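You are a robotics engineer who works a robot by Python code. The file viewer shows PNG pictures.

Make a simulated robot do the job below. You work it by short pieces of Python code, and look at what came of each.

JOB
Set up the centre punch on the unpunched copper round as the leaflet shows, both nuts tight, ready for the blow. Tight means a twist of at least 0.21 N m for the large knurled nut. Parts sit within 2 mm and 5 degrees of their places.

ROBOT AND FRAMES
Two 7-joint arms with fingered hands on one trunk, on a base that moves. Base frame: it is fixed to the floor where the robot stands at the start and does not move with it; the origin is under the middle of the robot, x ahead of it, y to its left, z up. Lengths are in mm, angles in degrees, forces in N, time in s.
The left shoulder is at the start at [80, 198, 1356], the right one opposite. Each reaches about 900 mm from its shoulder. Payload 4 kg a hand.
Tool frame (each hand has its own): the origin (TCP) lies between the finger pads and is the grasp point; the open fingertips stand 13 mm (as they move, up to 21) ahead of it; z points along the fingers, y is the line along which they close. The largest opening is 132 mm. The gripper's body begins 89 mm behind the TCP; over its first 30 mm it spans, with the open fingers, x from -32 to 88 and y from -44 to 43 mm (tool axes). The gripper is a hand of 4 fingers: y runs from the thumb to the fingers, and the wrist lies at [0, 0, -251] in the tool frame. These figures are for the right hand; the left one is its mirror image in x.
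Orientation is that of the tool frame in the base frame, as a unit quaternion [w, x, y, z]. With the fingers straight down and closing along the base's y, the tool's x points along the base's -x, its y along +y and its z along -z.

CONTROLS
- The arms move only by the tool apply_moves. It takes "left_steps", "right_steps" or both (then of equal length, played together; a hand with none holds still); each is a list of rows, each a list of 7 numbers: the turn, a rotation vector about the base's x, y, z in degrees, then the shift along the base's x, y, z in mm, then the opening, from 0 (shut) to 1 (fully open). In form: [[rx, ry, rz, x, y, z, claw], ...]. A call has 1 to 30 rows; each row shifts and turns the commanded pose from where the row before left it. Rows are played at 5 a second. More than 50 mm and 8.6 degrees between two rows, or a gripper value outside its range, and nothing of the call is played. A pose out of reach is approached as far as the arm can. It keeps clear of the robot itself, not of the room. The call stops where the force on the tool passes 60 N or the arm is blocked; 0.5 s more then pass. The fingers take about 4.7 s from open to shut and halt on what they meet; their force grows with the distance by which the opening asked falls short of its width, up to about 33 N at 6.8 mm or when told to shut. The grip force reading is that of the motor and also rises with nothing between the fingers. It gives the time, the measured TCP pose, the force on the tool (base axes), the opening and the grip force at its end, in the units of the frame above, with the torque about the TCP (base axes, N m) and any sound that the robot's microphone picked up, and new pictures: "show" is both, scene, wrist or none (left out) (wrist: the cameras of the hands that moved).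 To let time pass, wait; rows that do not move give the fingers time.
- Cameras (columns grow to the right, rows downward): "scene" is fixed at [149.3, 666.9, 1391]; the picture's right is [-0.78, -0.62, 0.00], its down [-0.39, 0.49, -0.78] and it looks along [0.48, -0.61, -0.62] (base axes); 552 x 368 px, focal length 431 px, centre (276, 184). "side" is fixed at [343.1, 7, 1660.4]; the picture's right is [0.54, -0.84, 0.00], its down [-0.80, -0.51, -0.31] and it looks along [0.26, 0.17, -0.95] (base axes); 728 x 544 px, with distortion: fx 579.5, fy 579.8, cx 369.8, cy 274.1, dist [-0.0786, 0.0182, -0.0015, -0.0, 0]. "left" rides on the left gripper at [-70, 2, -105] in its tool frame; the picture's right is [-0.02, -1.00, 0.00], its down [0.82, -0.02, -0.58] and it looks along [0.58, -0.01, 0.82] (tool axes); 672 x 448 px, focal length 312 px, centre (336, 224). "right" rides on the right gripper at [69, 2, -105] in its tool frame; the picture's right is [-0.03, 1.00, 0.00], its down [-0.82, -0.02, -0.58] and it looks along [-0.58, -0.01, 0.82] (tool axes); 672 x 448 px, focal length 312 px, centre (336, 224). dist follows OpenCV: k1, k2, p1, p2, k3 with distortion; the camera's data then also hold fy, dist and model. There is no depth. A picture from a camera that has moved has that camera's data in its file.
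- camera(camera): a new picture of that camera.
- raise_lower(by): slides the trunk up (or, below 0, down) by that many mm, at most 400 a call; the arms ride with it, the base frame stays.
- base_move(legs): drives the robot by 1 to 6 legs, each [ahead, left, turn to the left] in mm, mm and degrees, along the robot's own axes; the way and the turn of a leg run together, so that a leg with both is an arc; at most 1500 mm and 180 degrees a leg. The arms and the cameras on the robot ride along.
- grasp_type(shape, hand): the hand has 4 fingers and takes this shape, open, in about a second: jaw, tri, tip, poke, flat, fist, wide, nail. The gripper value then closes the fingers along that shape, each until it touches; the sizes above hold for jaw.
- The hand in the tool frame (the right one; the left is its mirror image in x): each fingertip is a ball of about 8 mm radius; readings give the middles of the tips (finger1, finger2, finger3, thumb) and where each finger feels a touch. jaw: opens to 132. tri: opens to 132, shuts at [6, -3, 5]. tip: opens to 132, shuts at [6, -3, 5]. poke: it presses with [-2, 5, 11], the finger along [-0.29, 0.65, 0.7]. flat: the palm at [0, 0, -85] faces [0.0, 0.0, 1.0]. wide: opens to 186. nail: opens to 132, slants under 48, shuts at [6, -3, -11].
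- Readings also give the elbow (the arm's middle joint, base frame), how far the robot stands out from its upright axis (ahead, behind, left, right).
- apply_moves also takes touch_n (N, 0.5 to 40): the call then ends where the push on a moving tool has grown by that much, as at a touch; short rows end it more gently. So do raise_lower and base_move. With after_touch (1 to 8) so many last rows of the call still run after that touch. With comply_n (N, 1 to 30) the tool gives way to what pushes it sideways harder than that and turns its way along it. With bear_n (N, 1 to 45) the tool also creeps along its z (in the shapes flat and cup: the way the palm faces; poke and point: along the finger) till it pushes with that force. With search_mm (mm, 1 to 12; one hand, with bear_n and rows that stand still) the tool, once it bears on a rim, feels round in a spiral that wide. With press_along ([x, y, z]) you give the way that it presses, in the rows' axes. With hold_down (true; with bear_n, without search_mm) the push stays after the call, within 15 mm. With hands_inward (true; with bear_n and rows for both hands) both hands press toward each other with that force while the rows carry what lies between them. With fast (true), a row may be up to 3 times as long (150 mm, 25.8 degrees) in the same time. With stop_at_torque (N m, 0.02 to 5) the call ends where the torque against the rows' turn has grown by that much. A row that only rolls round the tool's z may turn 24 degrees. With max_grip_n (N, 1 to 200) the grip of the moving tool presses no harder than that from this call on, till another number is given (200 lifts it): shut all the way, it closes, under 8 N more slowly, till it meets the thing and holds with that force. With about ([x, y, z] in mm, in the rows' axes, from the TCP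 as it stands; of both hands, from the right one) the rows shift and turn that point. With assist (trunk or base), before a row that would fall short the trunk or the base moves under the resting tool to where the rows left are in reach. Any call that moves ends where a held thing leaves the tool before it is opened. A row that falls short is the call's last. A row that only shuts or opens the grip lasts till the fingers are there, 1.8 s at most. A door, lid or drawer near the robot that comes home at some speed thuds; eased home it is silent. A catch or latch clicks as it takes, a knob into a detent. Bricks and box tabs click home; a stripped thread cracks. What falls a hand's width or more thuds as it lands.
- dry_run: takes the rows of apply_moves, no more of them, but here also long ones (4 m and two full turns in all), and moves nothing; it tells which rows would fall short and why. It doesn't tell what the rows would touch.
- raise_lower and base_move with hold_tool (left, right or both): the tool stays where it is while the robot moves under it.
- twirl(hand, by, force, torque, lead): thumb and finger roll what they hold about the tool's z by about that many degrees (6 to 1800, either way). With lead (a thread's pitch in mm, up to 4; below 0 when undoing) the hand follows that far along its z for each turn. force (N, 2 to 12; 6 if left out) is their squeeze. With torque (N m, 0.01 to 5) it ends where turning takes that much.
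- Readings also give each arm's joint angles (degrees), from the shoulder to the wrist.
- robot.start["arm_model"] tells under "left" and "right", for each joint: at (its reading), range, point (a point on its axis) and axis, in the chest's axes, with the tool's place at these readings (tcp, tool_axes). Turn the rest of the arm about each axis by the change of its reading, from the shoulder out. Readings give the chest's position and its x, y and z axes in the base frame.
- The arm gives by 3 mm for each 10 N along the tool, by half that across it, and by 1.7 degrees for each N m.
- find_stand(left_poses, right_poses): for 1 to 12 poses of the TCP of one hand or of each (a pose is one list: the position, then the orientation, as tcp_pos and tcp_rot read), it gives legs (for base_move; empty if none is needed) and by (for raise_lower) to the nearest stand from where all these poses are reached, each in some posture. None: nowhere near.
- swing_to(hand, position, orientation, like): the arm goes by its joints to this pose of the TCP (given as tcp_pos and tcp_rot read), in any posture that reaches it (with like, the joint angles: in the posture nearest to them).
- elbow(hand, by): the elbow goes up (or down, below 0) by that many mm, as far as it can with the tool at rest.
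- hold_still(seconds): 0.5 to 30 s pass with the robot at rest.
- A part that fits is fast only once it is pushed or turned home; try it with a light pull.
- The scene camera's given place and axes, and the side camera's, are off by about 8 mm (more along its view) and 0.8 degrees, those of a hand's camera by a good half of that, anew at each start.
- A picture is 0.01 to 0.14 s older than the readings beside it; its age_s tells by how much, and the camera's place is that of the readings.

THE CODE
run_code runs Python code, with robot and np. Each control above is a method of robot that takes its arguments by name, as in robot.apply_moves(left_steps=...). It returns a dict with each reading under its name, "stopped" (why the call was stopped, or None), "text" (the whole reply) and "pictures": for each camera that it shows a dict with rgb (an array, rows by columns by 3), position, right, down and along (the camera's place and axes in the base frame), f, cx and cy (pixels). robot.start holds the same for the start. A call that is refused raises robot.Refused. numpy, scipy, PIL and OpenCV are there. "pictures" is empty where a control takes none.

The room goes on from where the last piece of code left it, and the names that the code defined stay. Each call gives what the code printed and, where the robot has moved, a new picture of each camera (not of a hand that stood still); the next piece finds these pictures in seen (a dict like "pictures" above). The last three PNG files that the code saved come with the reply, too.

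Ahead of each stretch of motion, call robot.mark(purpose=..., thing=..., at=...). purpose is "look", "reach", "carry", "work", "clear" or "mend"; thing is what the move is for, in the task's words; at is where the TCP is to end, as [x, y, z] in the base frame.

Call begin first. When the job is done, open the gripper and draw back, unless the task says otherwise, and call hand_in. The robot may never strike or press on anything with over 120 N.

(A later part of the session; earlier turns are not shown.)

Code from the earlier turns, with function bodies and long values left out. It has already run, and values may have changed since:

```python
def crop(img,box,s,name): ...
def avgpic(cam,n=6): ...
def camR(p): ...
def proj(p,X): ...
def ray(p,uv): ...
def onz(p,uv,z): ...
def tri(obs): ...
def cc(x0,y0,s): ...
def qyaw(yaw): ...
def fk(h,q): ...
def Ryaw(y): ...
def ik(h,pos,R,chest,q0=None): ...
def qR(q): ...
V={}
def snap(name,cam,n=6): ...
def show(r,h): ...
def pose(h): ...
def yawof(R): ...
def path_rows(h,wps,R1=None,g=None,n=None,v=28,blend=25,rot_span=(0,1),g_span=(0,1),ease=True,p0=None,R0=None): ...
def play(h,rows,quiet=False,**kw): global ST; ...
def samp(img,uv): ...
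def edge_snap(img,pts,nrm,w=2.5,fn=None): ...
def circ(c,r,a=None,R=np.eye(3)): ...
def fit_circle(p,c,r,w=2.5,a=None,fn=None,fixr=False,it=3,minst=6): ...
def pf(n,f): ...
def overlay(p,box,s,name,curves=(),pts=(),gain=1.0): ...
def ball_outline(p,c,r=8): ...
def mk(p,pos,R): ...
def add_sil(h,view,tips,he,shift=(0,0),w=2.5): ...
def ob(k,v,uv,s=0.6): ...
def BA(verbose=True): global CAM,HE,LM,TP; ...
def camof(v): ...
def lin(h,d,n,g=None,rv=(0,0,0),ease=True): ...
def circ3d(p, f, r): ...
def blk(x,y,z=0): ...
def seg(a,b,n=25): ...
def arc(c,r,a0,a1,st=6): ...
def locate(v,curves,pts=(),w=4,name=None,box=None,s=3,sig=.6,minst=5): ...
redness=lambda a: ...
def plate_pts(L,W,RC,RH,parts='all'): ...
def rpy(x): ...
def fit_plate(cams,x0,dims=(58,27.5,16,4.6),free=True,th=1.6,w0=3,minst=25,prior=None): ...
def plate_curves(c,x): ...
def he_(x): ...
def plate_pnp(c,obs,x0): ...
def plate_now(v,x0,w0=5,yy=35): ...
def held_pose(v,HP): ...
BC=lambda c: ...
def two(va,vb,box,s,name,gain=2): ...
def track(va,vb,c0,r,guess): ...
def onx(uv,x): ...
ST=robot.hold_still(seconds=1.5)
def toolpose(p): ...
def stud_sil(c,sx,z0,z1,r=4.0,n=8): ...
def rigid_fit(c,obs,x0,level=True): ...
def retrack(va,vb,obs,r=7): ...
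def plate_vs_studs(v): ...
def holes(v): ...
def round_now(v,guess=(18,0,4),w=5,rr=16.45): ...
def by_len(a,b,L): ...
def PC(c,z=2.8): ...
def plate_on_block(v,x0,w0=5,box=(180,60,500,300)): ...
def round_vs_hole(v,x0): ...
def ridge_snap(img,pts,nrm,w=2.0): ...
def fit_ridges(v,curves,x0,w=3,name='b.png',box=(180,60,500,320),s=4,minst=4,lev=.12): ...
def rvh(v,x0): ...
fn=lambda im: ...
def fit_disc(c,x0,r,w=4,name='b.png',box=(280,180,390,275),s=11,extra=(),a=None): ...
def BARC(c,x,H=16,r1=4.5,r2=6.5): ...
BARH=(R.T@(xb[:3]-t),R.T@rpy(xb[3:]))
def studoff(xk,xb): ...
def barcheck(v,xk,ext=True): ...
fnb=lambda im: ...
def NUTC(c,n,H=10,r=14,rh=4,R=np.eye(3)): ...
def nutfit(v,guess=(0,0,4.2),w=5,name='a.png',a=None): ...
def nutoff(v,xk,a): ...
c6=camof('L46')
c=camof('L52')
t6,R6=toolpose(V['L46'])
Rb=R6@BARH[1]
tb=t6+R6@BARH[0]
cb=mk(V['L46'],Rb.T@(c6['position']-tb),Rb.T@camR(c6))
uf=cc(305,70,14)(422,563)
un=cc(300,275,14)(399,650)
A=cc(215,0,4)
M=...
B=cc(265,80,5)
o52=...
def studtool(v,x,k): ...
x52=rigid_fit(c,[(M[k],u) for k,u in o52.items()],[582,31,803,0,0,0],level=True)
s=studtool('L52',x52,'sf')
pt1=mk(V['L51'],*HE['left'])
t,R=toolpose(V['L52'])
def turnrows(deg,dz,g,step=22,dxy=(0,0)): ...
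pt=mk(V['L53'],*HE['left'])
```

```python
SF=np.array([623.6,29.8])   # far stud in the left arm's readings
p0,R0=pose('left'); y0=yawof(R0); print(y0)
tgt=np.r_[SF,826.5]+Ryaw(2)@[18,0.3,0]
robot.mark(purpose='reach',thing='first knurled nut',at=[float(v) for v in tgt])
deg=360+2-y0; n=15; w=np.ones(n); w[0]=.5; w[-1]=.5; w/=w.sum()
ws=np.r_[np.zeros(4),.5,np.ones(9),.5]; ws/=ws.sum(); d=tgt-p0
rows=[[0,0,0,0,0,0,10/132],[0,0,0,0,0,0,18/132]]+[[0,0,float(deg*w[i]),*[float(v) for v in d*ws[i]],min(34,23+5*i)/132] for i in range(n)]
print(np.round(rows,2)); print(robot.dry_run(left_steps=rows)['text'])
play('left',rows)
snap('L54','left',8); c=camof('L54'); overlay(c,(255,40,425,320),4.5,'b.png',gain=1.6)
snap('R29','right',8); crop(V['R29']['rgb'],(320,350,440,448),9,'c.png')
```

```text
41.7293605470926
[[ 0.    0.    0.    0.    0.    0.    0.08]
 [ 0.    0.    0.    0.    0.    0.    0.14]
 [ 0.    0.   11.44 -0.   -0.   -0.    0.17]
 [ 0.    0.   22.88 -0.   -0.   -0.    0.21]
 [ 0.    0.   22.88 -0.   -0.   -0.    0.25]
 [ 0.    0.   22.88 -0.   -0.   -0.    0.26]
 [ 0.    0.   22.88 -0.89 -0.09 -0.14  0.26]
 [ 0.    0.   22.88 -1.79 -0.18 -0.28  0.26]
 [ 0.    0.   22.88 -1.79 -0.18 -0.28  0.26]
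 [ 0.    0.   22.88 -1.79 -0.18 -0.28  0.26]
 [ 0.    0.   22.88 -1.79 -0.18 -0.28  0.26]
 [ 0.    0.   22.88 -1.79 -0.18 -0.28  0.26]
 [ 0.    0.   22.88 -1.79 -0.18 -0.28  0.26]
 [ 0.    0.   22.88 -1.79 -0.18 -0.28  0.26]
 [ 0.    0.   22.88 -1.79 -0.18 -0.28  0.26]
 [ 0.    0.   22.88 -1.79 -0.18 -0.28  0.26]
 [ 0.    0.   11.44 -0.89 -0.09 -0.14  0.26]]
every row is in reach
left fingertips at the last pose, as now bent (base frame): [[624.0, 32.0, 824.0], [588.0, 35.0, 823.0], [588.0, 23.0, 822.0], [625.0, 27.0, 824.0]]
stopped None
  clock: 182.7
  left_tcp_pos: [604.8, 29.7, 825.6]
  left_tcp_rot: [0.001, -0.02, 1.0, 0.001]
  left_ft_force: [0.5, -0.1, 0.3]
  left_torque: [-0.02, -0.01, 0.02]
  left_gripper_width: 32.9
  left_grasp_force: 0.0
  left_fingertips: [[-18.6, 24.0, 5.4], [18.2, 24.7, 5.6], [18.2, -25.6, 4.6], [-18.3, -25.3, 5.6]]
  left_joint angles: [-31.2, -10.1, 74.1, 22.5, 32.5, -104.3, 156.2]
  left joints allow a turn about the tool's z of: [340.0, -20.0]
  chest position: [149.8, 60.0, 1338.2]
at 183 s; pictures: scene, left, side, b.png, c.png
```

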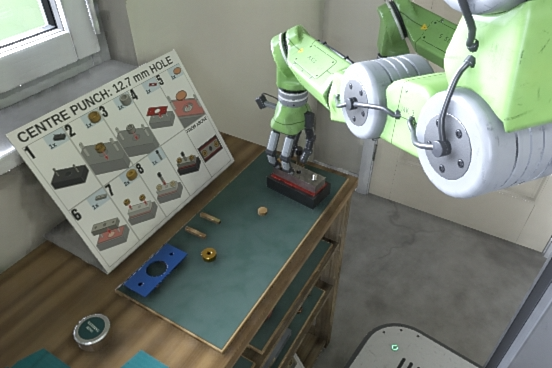

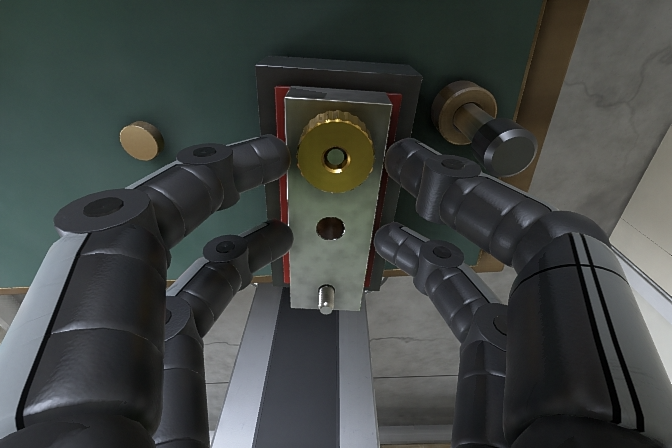

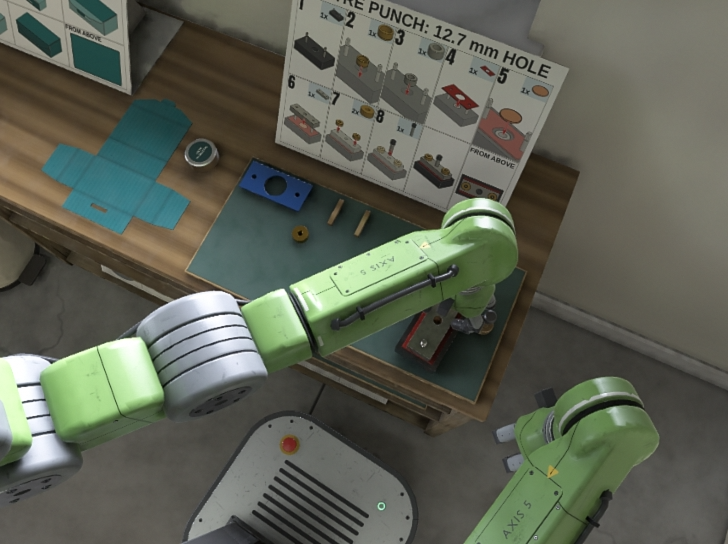

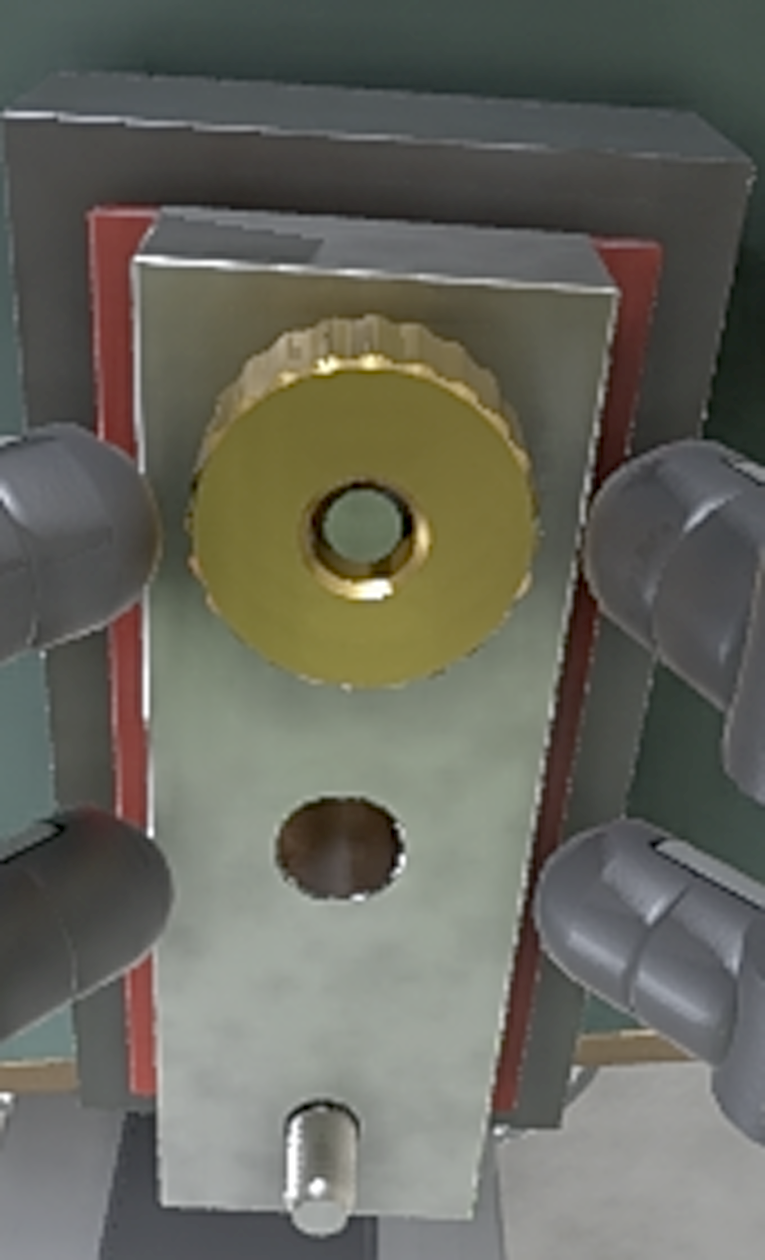

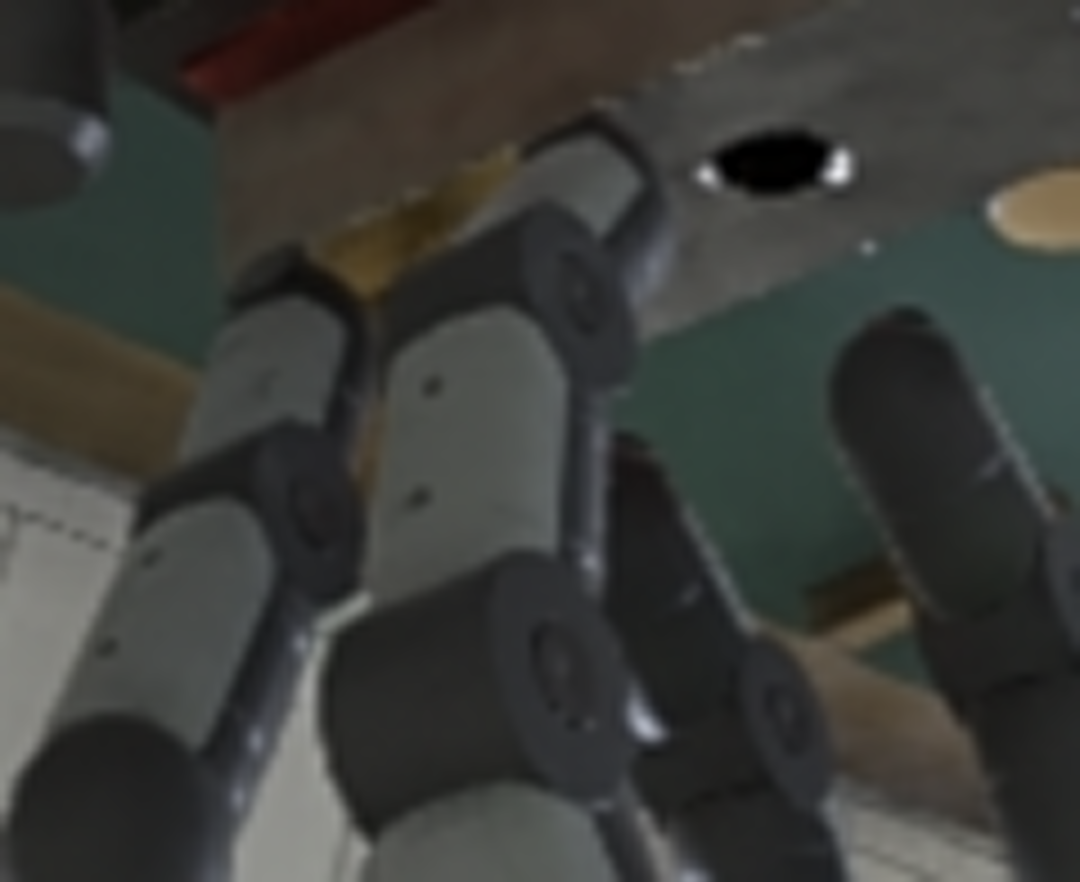

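```python
B=cc(255,40,4.5)
o54={'kfl':B(3,112),'kfr':B(755,160),'pfl':B(88,207),'pfr':B(662,242),'bfl':B(132,257),'bfr':B(620,288),'bnl':B(160,1205),'bnr':B(472,1217),'knr':B(560,1128),'knl':B(80,1107),'sn':B(319,1219),'hc':B(341,848)}
x54=rigid_fit(c,[(M[k],u) for k,u in o54.items()],[582,31,803,0,0,0],level=False); s=studtool('L54',x54,'sf')
def barcam(v,x):
    c=camof(v); Rb=rpy(x[3:]); return mk(V[v],Rb.T@(c['position']-x[:3]),Rb.T@camR(c))
cb=barcam('L54',x54)
for z in (14,15,16,17,18):
    f=fit_circle(cb,[42,.5,z-.5],13.8,w=3,a=np.arange(95,266,5.),fn=fnb); pf('z%d'%z,f)
overlay(cb,(290,100,385,200),10,'a.png',NUTC(cb,[42.03,.51,16],12)+[proj(cb,circ(M['sf'],2.9))],gain=1.3)
```

```text
[581.96  30.95 803.49  -0.75  -0.17   0.49] res [-1.61 -0.92 -0.55  0.25  0.57  0.04 -0.25  0.9   0.5  -0.05  0.23  0.2   0.71 -0.6   1.44  0.52  0.04  1.02 -0.44 -0.46 -0.87 -0.6   0.51 -0.25]
sf base [623.94  32.   817.71] tool [-18.65   0.51   7.27] axis in tool [-0.06  0.86]
z14 [40.87  0.09 13.5 ] r 14.08 rms 0.12 n 35 [335.42 158.77]
z15 [41.3   0.09 14.5 ] r 13.95 rms 0.13 n 35 [335.42 158.77]
z16 [41.72  0.09 15.5 ] r 13.81 rms 0.12 n 35 [335.42 158.77]
z17 [42.15  0.09 16.5 ] r 13.68 rms 0.12 n 35 [335.42 158.77]
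z18 [42.57  0.1  17.5 ] r 13.55 rms 0.12 n 35 [335.42 158.77]
at 183 s; pictures: a.png
```

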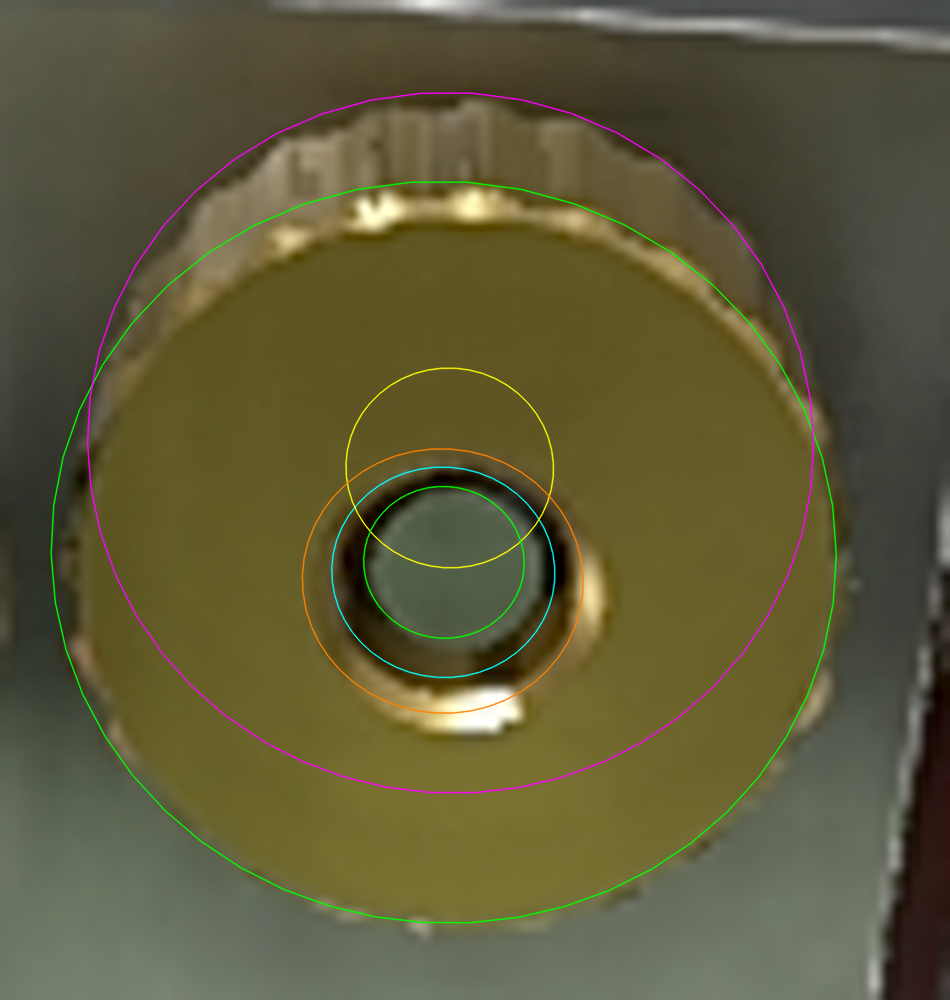

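```python
AX=np.array([-18.3,0,0])
def ab(): return [float(v) for v in pose('left')[1]@AX]
def tq(r=None):
    r=ST if r is None else r
    F=np.array(r['left_ft_force']); T=np.array(r['left_torque']); a=qR(r['left_tcp_rot'])@AX/1000; return (T-np.cross(a,F))[2]
def brief(tag=''):
    p,R=pose('left'); print(tag,'t',ST['clock'],'stop',ST['stopped'],'axis',np.round(p+R@AX,1),'yaw %.1f'%yawof(R),'J7',ST['left_joint angles'][6],'F',ST['left_ft_force'],'Tz %.2f ax %.2f'%(ST['left_torque'][2],tq()),'w',ST['left_gripper_width'],'g',ST['left_grasp_force'],'\n   tips',ST['left_fingertips'],'\n   touch',ST.get('left_touch'),[l for l in ST['text'].split('\n') if 'sound' in l or 'heard' in l])
robot.mark(purpose='work',thing='first knurled nut',at=[610,18,820.5])
play('left',[[0,0,4,0,0,-1.5,31/132],[0,0,4,0,0,-1.5,28/132],[0,0,2,0,0,-.7,25/132]]+[[0,0,0,0,0,0,g/132] for g in (21,17,13)],quiet=True,about=ab(),max_grip_n=9); brief('grip')
snap('L55','left',6)
play('left',turnrows(-330,-1.1,13/132,20),quiet=True,about=ab(),stop_at_torque=.25); brief('turn')
snap('L56','left',6)
for v,n in (('L55','a.png'),('L56','b.png')): overlay(V[v],(270,90,405,215),8,n,gain=1.3)
```

```text
grip t 184.3 stop None axis [623.9  29.8 822.7] yaw 12.1 J7 166.0 F [1.3, 1.4, 0.5] Tz -0.07 ax -0.09 w 21.9 g 9.0 
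   tips [[-17.9, 20.0, 5.2], [18.2, 8.1, 1.2], [17.3, -7.0, 1.4], [-18.4, -18.9, 5.2]] 
   touch [[-18.2, 13.7, 4.0], None, None, [-19.4, -13.1, 5.2]] []
Traceback (most recent call last):
  File "code113", line 11, in <module>
    play('left',turnrows(-330,-1.1,13/132,20),quiet=True,about=ab(),stop_at_torque=.25); brief('turn')
    ~~~~^^^^^^^^^^^^^^^^^^^^^^^^^^^^^^^^^^^^^^^^^^^^^^^^^^^^^^^^^^^^^^^^^^^^^^^^^^^^^^^
  File "code9", line 32, in play
    ST=robot.apply_moves(**{h+'_steps':rows},**kw); GR[h]=rows[-1][6]
Refused: row 1 steps farther than a row can; nothing moved
at 184 s; pictures: scene, left, side
```

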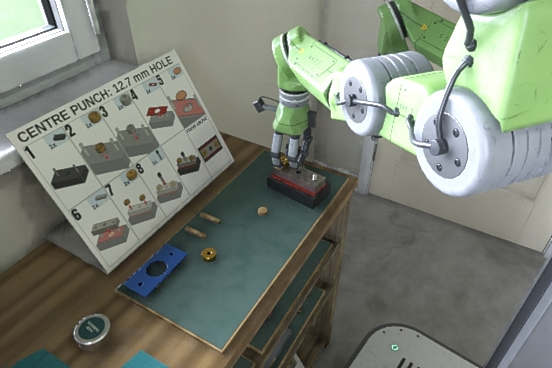

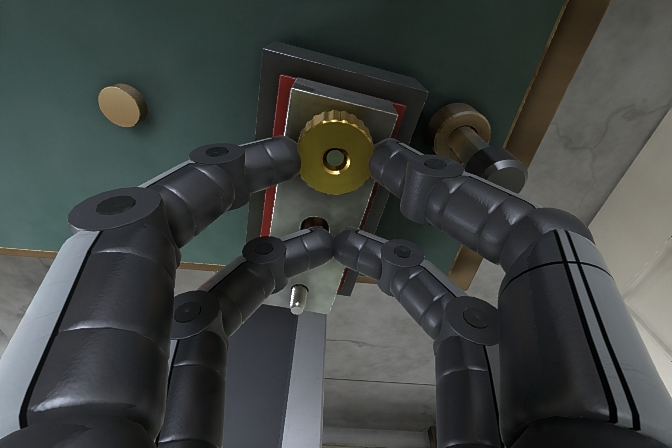

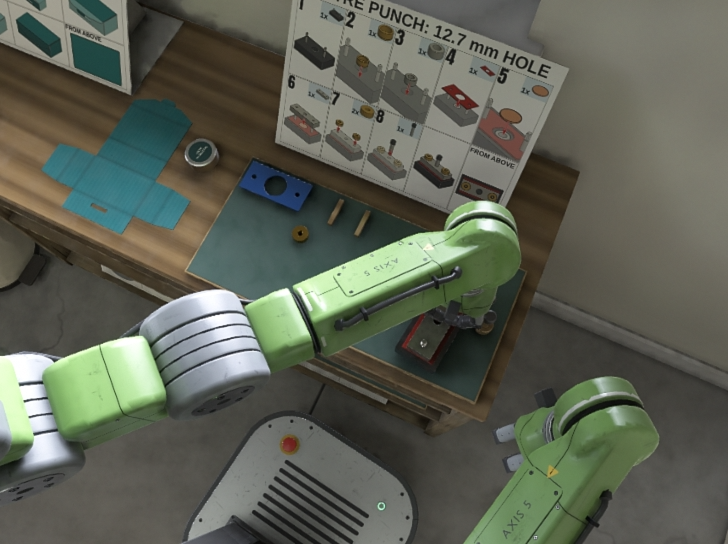

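```python
play('left',turnrows(-330,-1.4,13/132,13),quiet=True,about=ab(),stop_at_torque=.25,fast=True); brief('turn')
snap('L56','left',6)
for v,n in (('L55','a.png'),('L56','b.png')): overlay(V[v],(270,90,405,215),8,n,gain=1.3)
```

```text
turn t 190.1 stop None axis [623.8  29.5 820.2] yaw 41.7 J7 -155.3 F [0.9, -0.4, 3.5] Tz 0.01 ax 0.03 w 22.1 g 8.4 
   tips [[-18.3, 18.9, 4.2], [18.2, 8.1, 1.2], [17.3, -7.0, 1.4], [-17.8, -19.5, 3.7]] 
   touch [[-18.4, 12.9, 3.9], None, None, [-19.2, -13.0, 4.0]] []
at 190 s; pictures: scene, left, side, a.png, b.png
```

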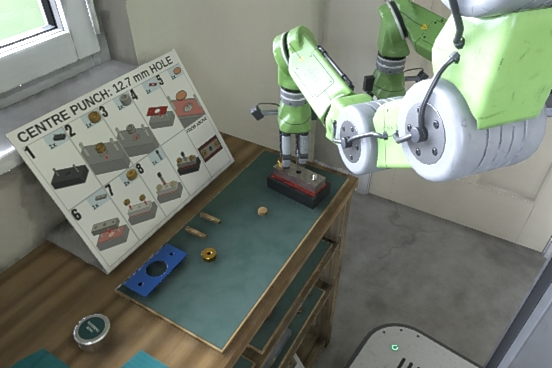

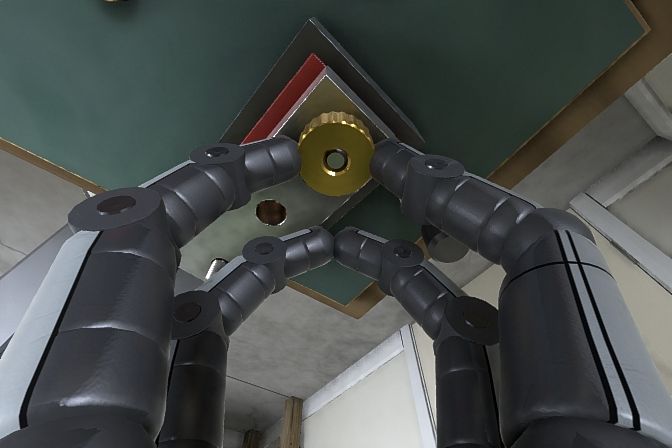

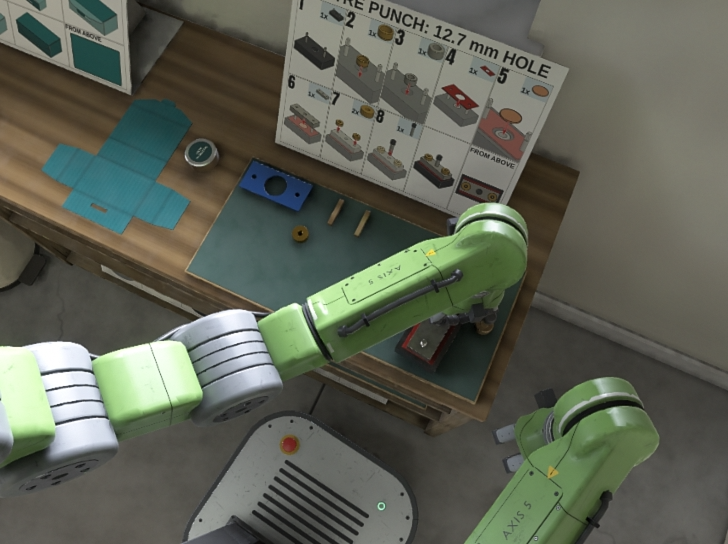

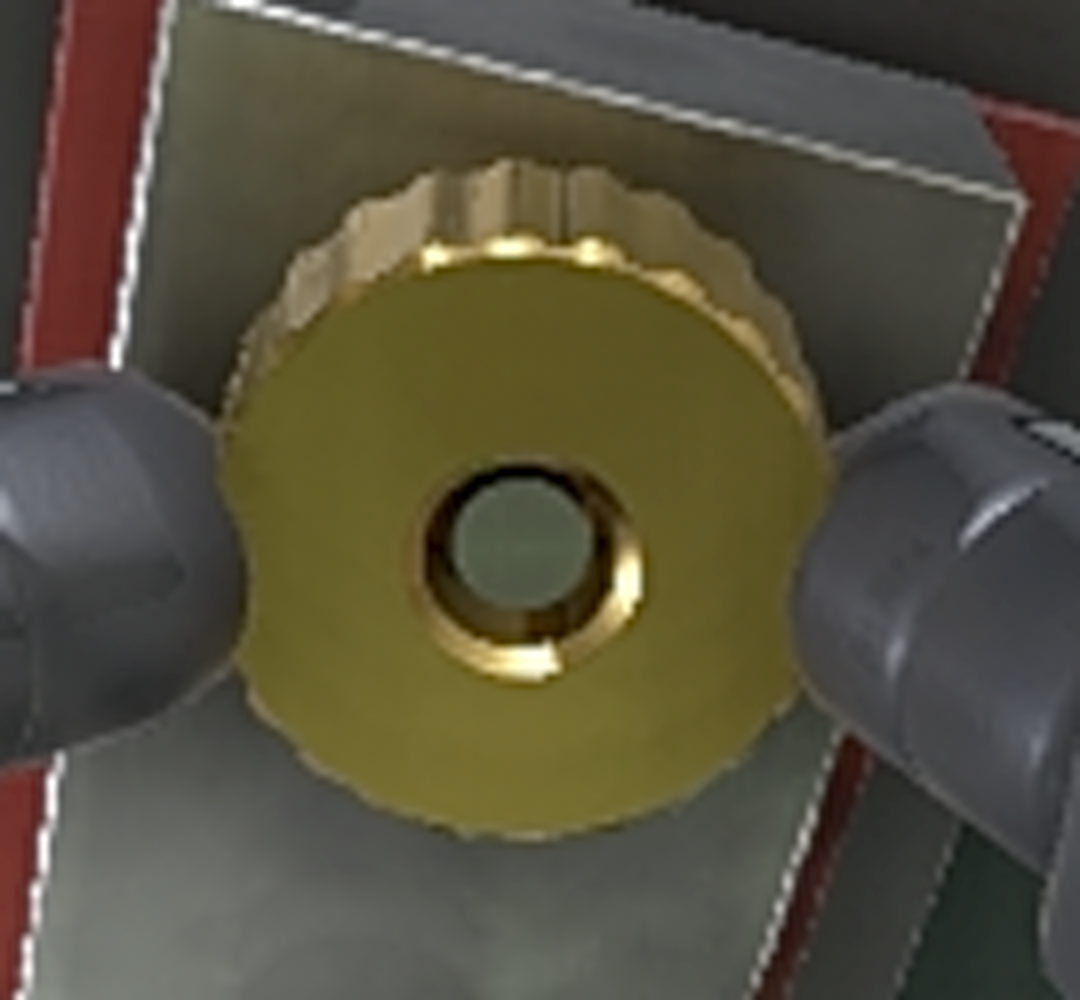

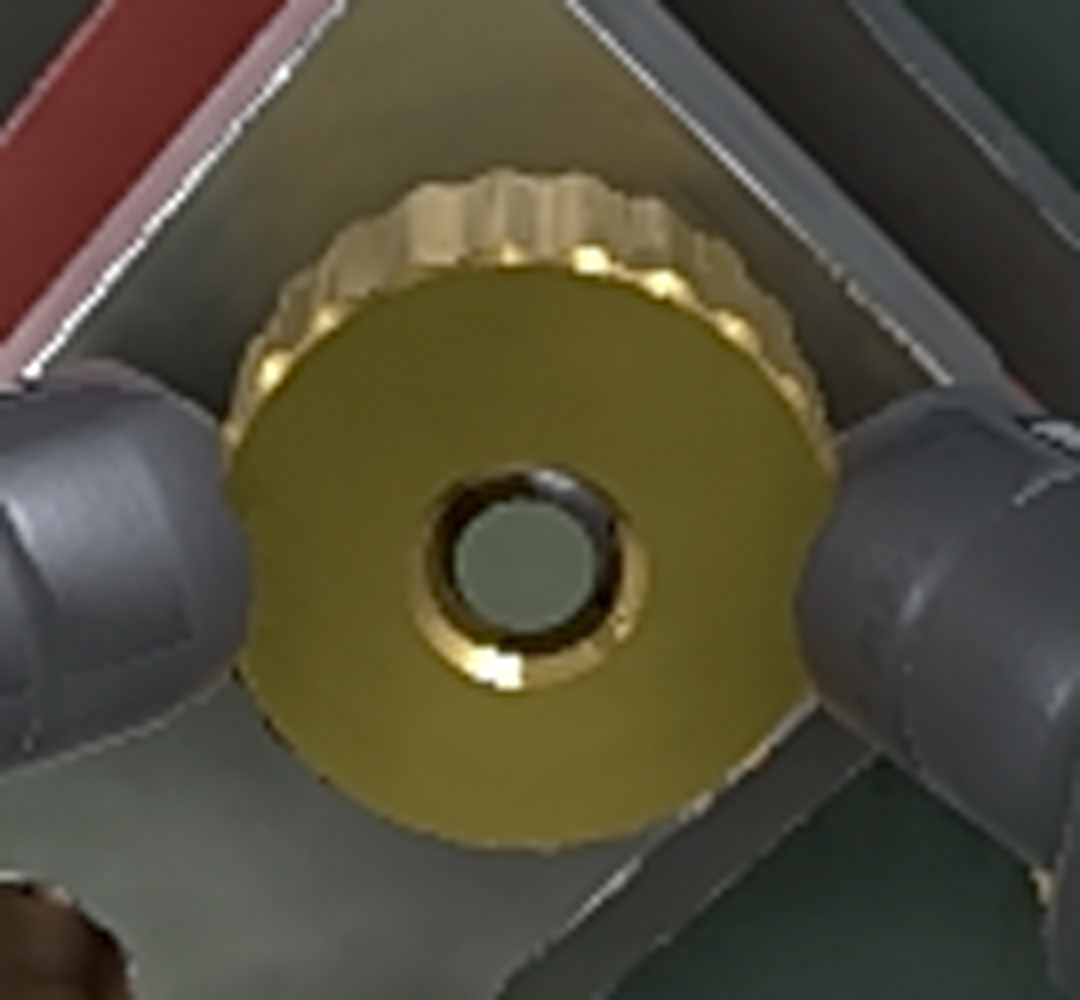

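```python
def rewind(deg,dz=0,go=31,gc=13,lift=2.5,grip=9,step=18):
    rows=[[0,0,0,0,0,.4,22/132],[0,0,0,0,0,.6,go/132],[0,0,0,0,0,.5,go/132]]
    tr=turnrows(deg,0,go/132,step); n=len(tr)
    tr[0][5]+=lift-1.5
    for r in tr[-3:]: r[5]+=(dz-lift)/3
    tr[-1][6]=27/132
    rows+=tr+[[0,0,0,0,0,0,g/132] for g in (23,18,gc)]
    play('left',rows,quiet=True,about=ab(),fast=True,max_grip_n=grip); brief('regrip')
rewind(330,dz=.3)
snap('L57','left',6)
if ST['stopped'] is None and ST['left_grasp_force']>5:
    play('left',turnrows(-330,-.9,13/132,13),quiet=True,about=ab(),stop_at_torque=.15,fast=True); brief('turn')
snap('L58','left',6)
for v,n in (('L57','a.png'),('L58','b.png')): overlay(V[v],(270,90,405,215),8,n,gain=1.3)
```

```text
regrip t 196.0 stop None axis [625.2  29.3 819.9] yaw 12.1 J7 165.3 F [0.3, -0.3, 0.2] Tz 0.02 ax 0.03 w 20.9 g 8.9 
   tips [[-18.1, 19.3, 4.9], [18.2, 8.1, 1.2], [17.5, -5.7, 1.2], [-18.0, -18.4, 5.1]] 
   touch [[-18.3, 14.1, 5.1], None, None, [-19.6, -13.6, 5.3]] []
turn t 201.9 stop None axis [624.1  31.8 819.4] yaw 41.8 J7 -155.9 F [2.9, 0.2, 0.1] Tz 0.00 ax 0.03 w 20.8 g 9.4 
   tips [[-18.1, 19.3, 4.9], [18.2, 8.1, 1.2], [17.5, -5.7, 1.2], [-18.3, -19.3, 5.4]] 
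   touch [[-18.4, 13.0, 5.3], None, None, [-19.0, -14.3, 5.1]] []
at 202 s; pictures: scene, side, a.png, b.png
```

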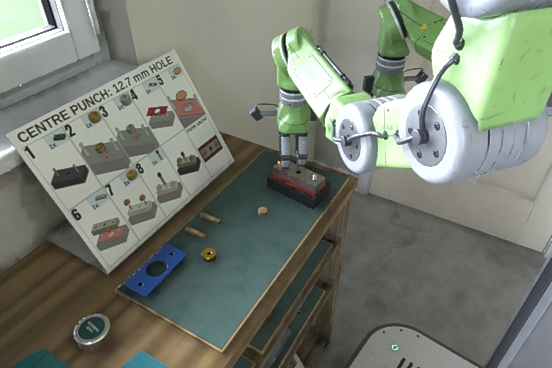

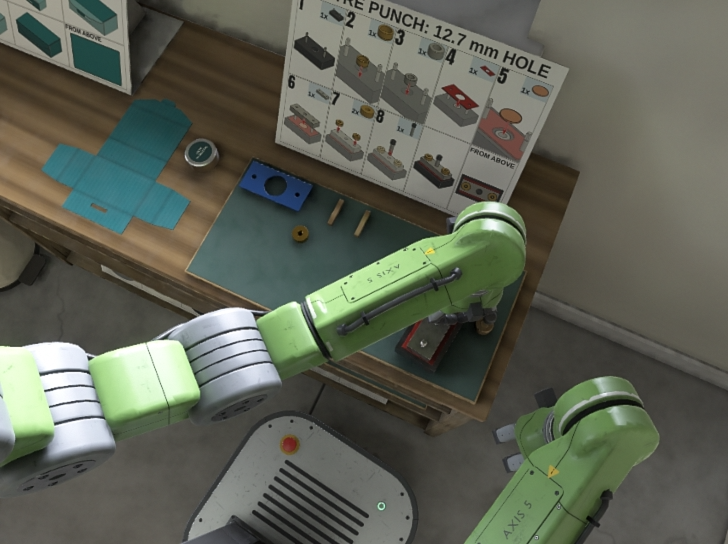

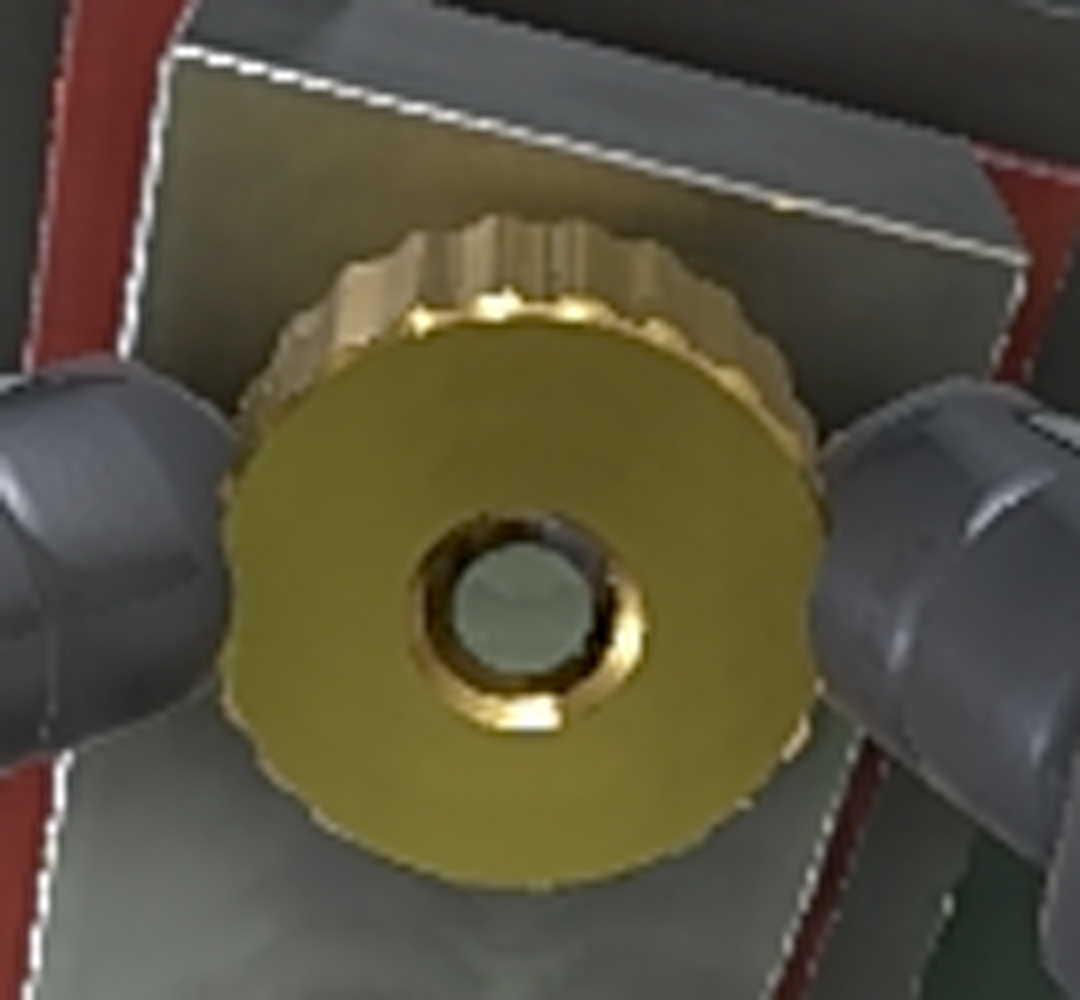

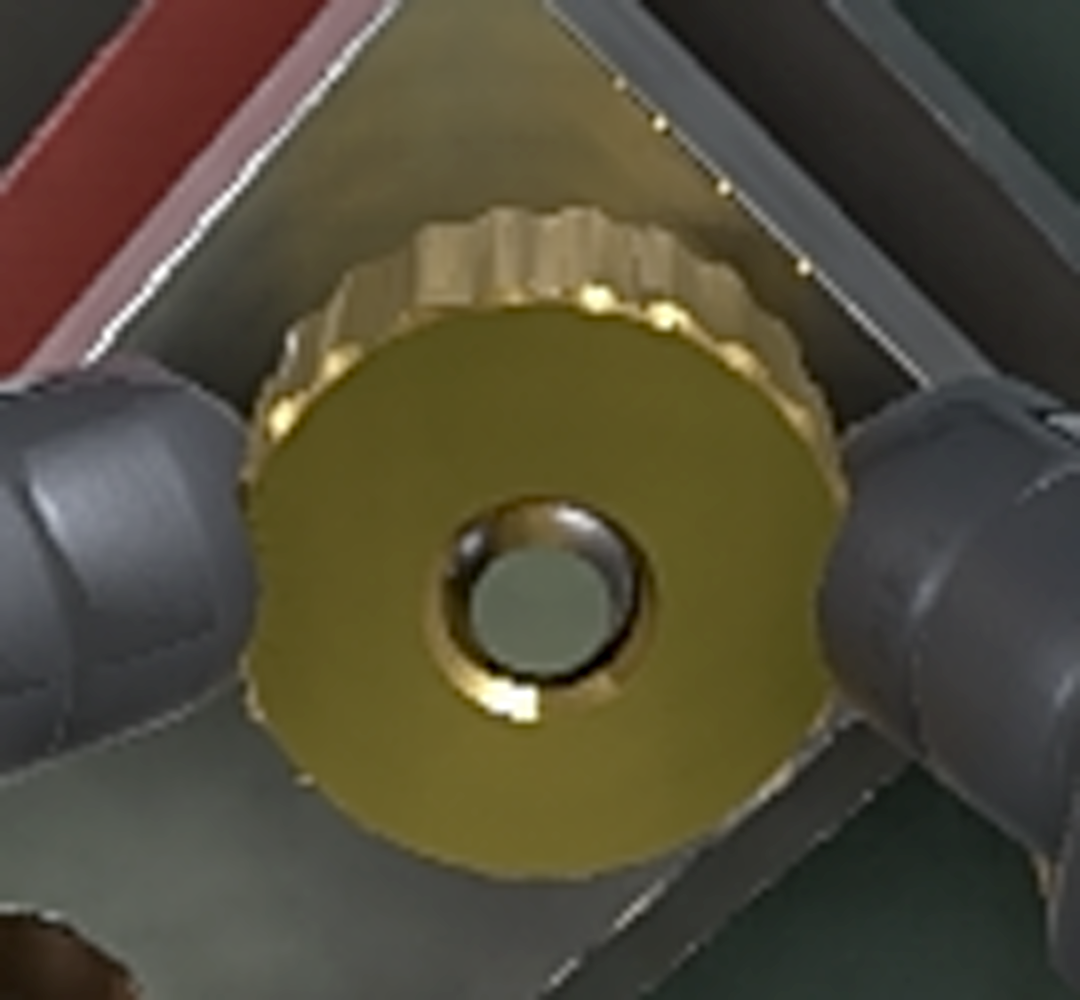

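```python
def studpx(v,uv):
    pt=mk(V[v],*HE['left']); s=onz(pt,uv,V[v]['tcp'][2]-818.3); R=qR(V[v]['q']); print(v,'stud in tool',s,'shift needed (base)',R@(s-AX)*[1,1,0]); return R@(s-AX)*[1,1,0]
Z=cc(270,90,8)
for v,u in (('L55',Z(523,542)),('L56',Z(526,565)),('L57',Z(524,608)),('L58',Z(541,612))): d=studpx(v,u)
def rewind(deg,dz=0,go=31,gc=13,lift=2.5,grip=9,step=18,dxy=(0,0)):
    rows=[[0,0,0,0,0,.4,22/132],[0,0,0,0,0,.6,go/132],[0,0,0,0,0,.5,go/132]]
    tr=turnrows(deg,0,go/132,step,dxy); n=len(tr)
    tr[0][5]+=lift-1.5
    for r in tr[-3:]: r[5]+=(dz-lift)/3
    tr[-1][6]=27/132
    rows+=tr+[[0,0,0,0,0,0,g/132] for g in (23,18,gc)]
    play('left',rows,quiet=True,about=ab(),fast=True,max_grip_n=grip); brief('regrip')
rewind(330,dz=0,dxy=(-.6,-.5))
snap('L59','left',6)
if ST['stopped'] is None and ST['left_grasp_force']>5:
    play('left',turnrows(-330,-.9,13/132,13),quiet=True,about=ab(),stop_at_torque=.15,fast=True); brief('turn')
snap('L60','left',6)
for v,n in (('L59','a.png'),('L60','b.png')): overlay(V[v],(270,90,405,215),8,n,gain=1.3)
```

```text
L55 stud in tool [-19.38   0.16   4.3 ] shift needed (base) [ 1.04  0.39 -0.  ]
L56 stud in tool [-19.38   0.01   1.8 ] shift needed (base) [ 0.81  0.74 -0.  ]
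L57 stud in tool [-17.47   0.05   1.6 ] shift needed (base) [-0.83 -0.12 -0.  ]
L58 stud in tool [-17.53  -0.69   1.1 ] shift needed (base) [-0.11 -1.03 -0.  ]
regrip t 208.0 stop None axis [623.7  30.5 820.5] yaw 12.2 J7 163.4 F [0.8, -0.2, -0.4] Tz -0.01 ax -0.00 w 21.8 g 9.1 
   tips [[-18.1, 19.3, 4.9], [18.2, 8.1, 1.2], [17.7, -6.7, 0.6], [-18.3, -19.3, 5.4]] 
   touch [[-17.9, 13.3, 4.8], None, None, [-19.2, -14.1, 4.2]] []
turn t 213.9 stop None axis [623.5  30.5 820.9] yaw 42.1 J7 -157.2 F [-0.7, -0.3, 0.0] Tz 0.02 ax 0.02 w 21.4 g 9.9 
   tips [[-18.1, 19.3, 4.9], [18.2, 8.1, 1.2], [17.7, -6.7, 0.6], [-18.3, -19.3, 5.4]] 
   touch [[-18.7, 12.5, 4.9], None, None, [-19.3, -14.2, 4.8]] []
at 214 s; pictures: scene, side, a.png, b.png
```

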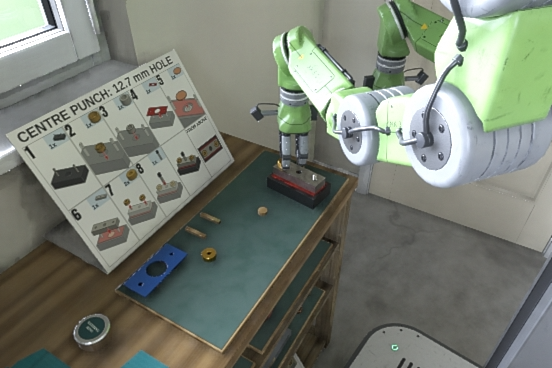

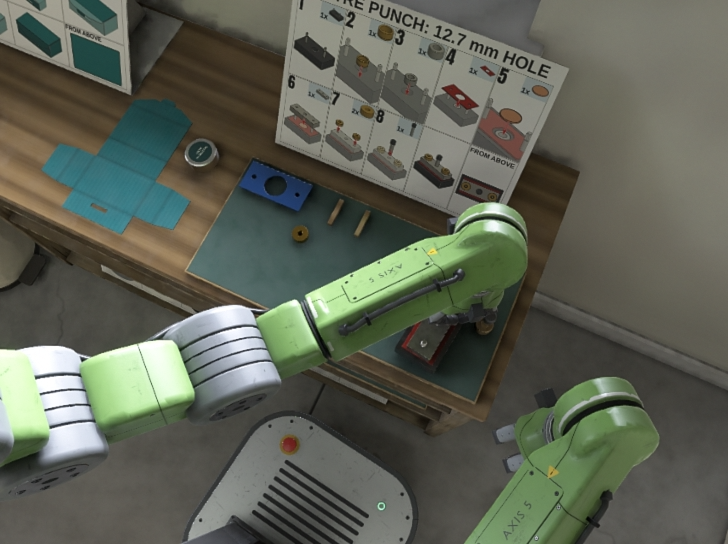

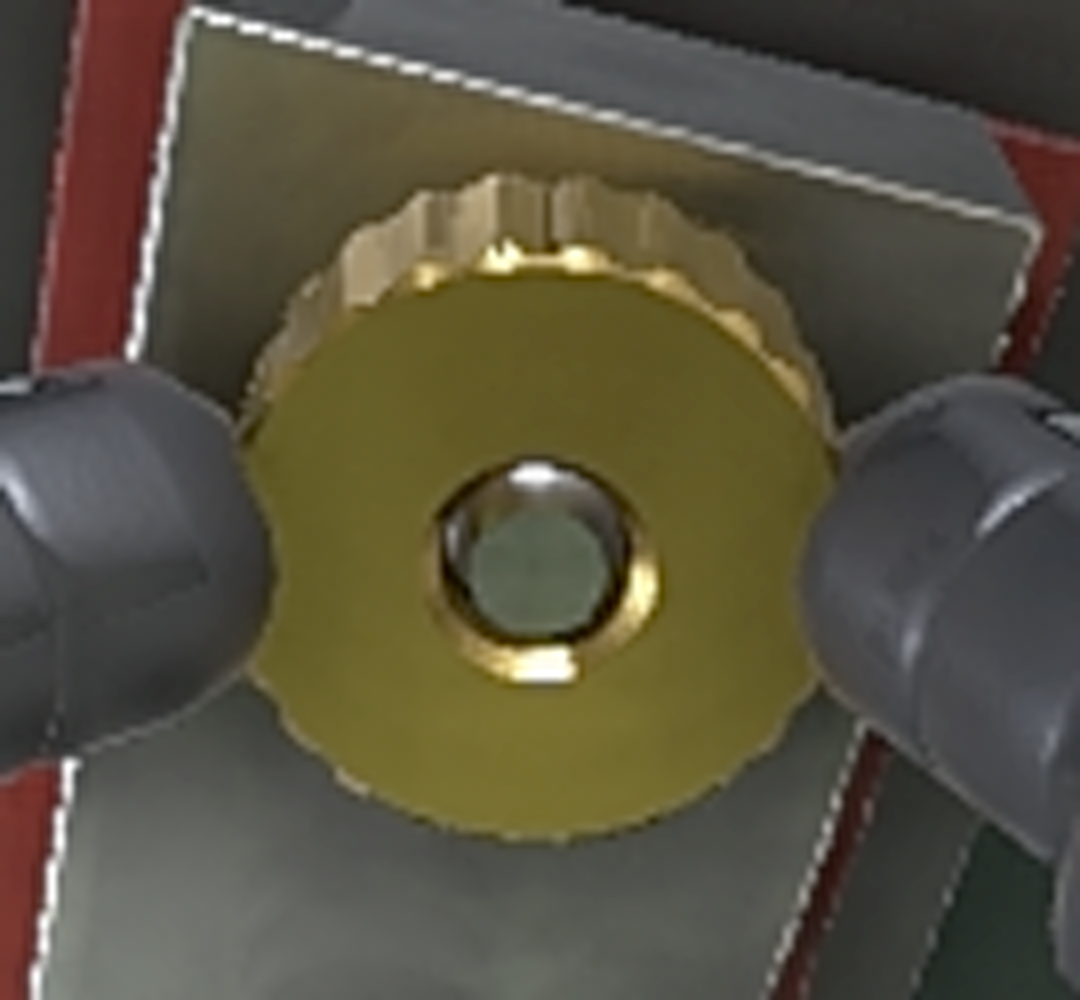

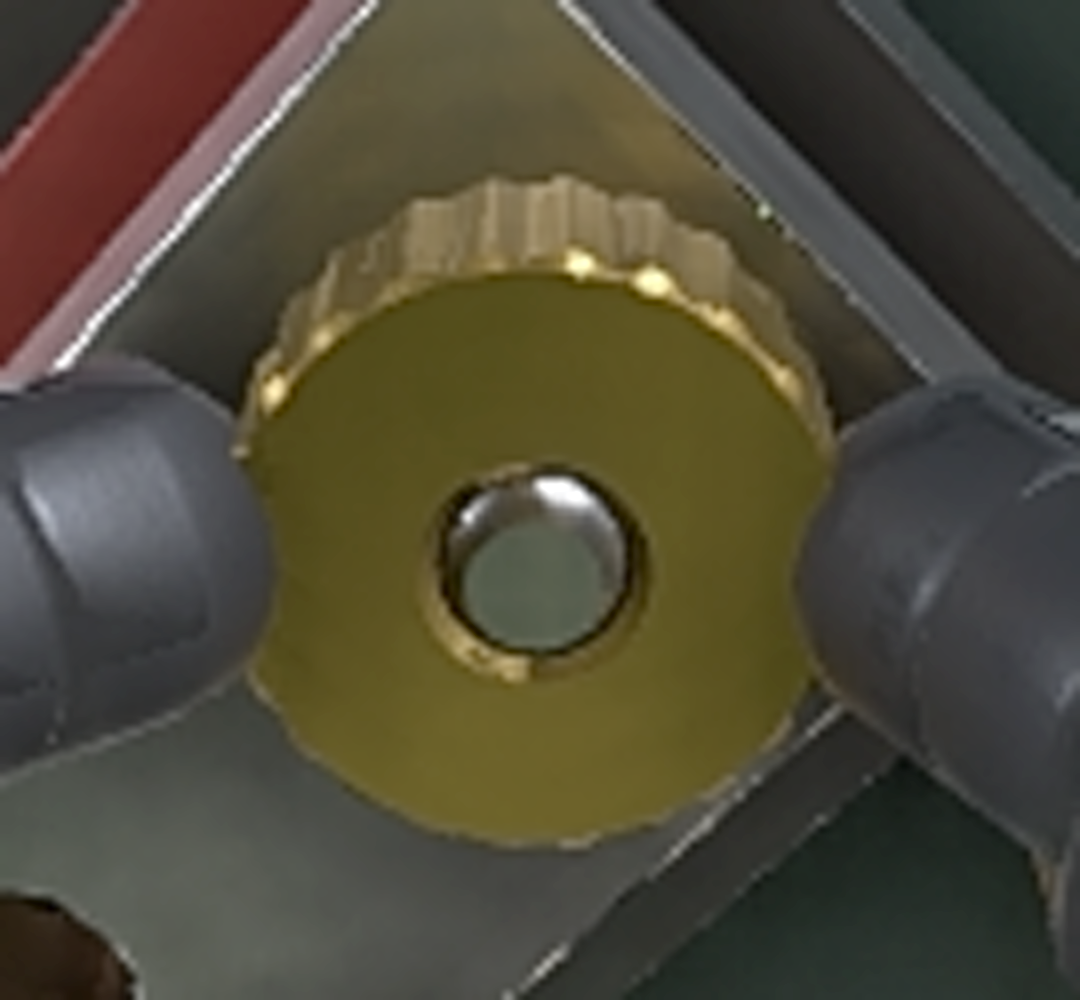

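```python
rewind(330,dz=-.3,grip=14)
snap('L61','left',6)
if ST['stopped'] is None and ST['left_grasp_force']>5:
    play('left',turnrows(-240,-.7,13/132,8.3),quiet=True,about=ab(),stop_at_torque=.12); brief('turn')
snap('L62','left',6)
for v,n in (('L61','a.png'),('L62','b.png')): overlay(V[v],(270,90,405,215),8,n,gain=1.3)
```

```text
regrip t 220.1 stop None axis [624.6  30.7 820.4] yaw 12.2 J7 161.7 F [-0.9, -0.7, 0.2] Tz -0.01 ax -0.00 w 21.2 g 14.6 
   tips [[-18.2, 18.9, 3.6], [17.7, 6.2, 0.0], [18.0, -6.4, -0.6], [-18.3, -19.3, 5.4]] 
   touch [[-17.9, 13.3, 5.0], None, None, [-18.8, -14.1, 5.3]] []
turn t 224.5 stop stopped in row 17 (left hand): the torque grew by the amount asked; the commanded pose is now the measured one axis [623.6  31.7 819.6] yaw -116.8 J7 31.9 F [0.5, 1.4, -0.2] Tz 0.07 ax 0.07 w 21.3 g 14.3 
   tips [[-17.9, 18.4, 5.5], [17.7, 6.2, 0.0], [18.0, -6.4, -0.6], [-18.0, -17.1, 5.1]] 
   touch [[-19.2, 14.3, 4.9], None, None, [-18.9, -12.6, 5.0]] []
at 225 s; pictures: scene, left, side, a.png, b.png
```

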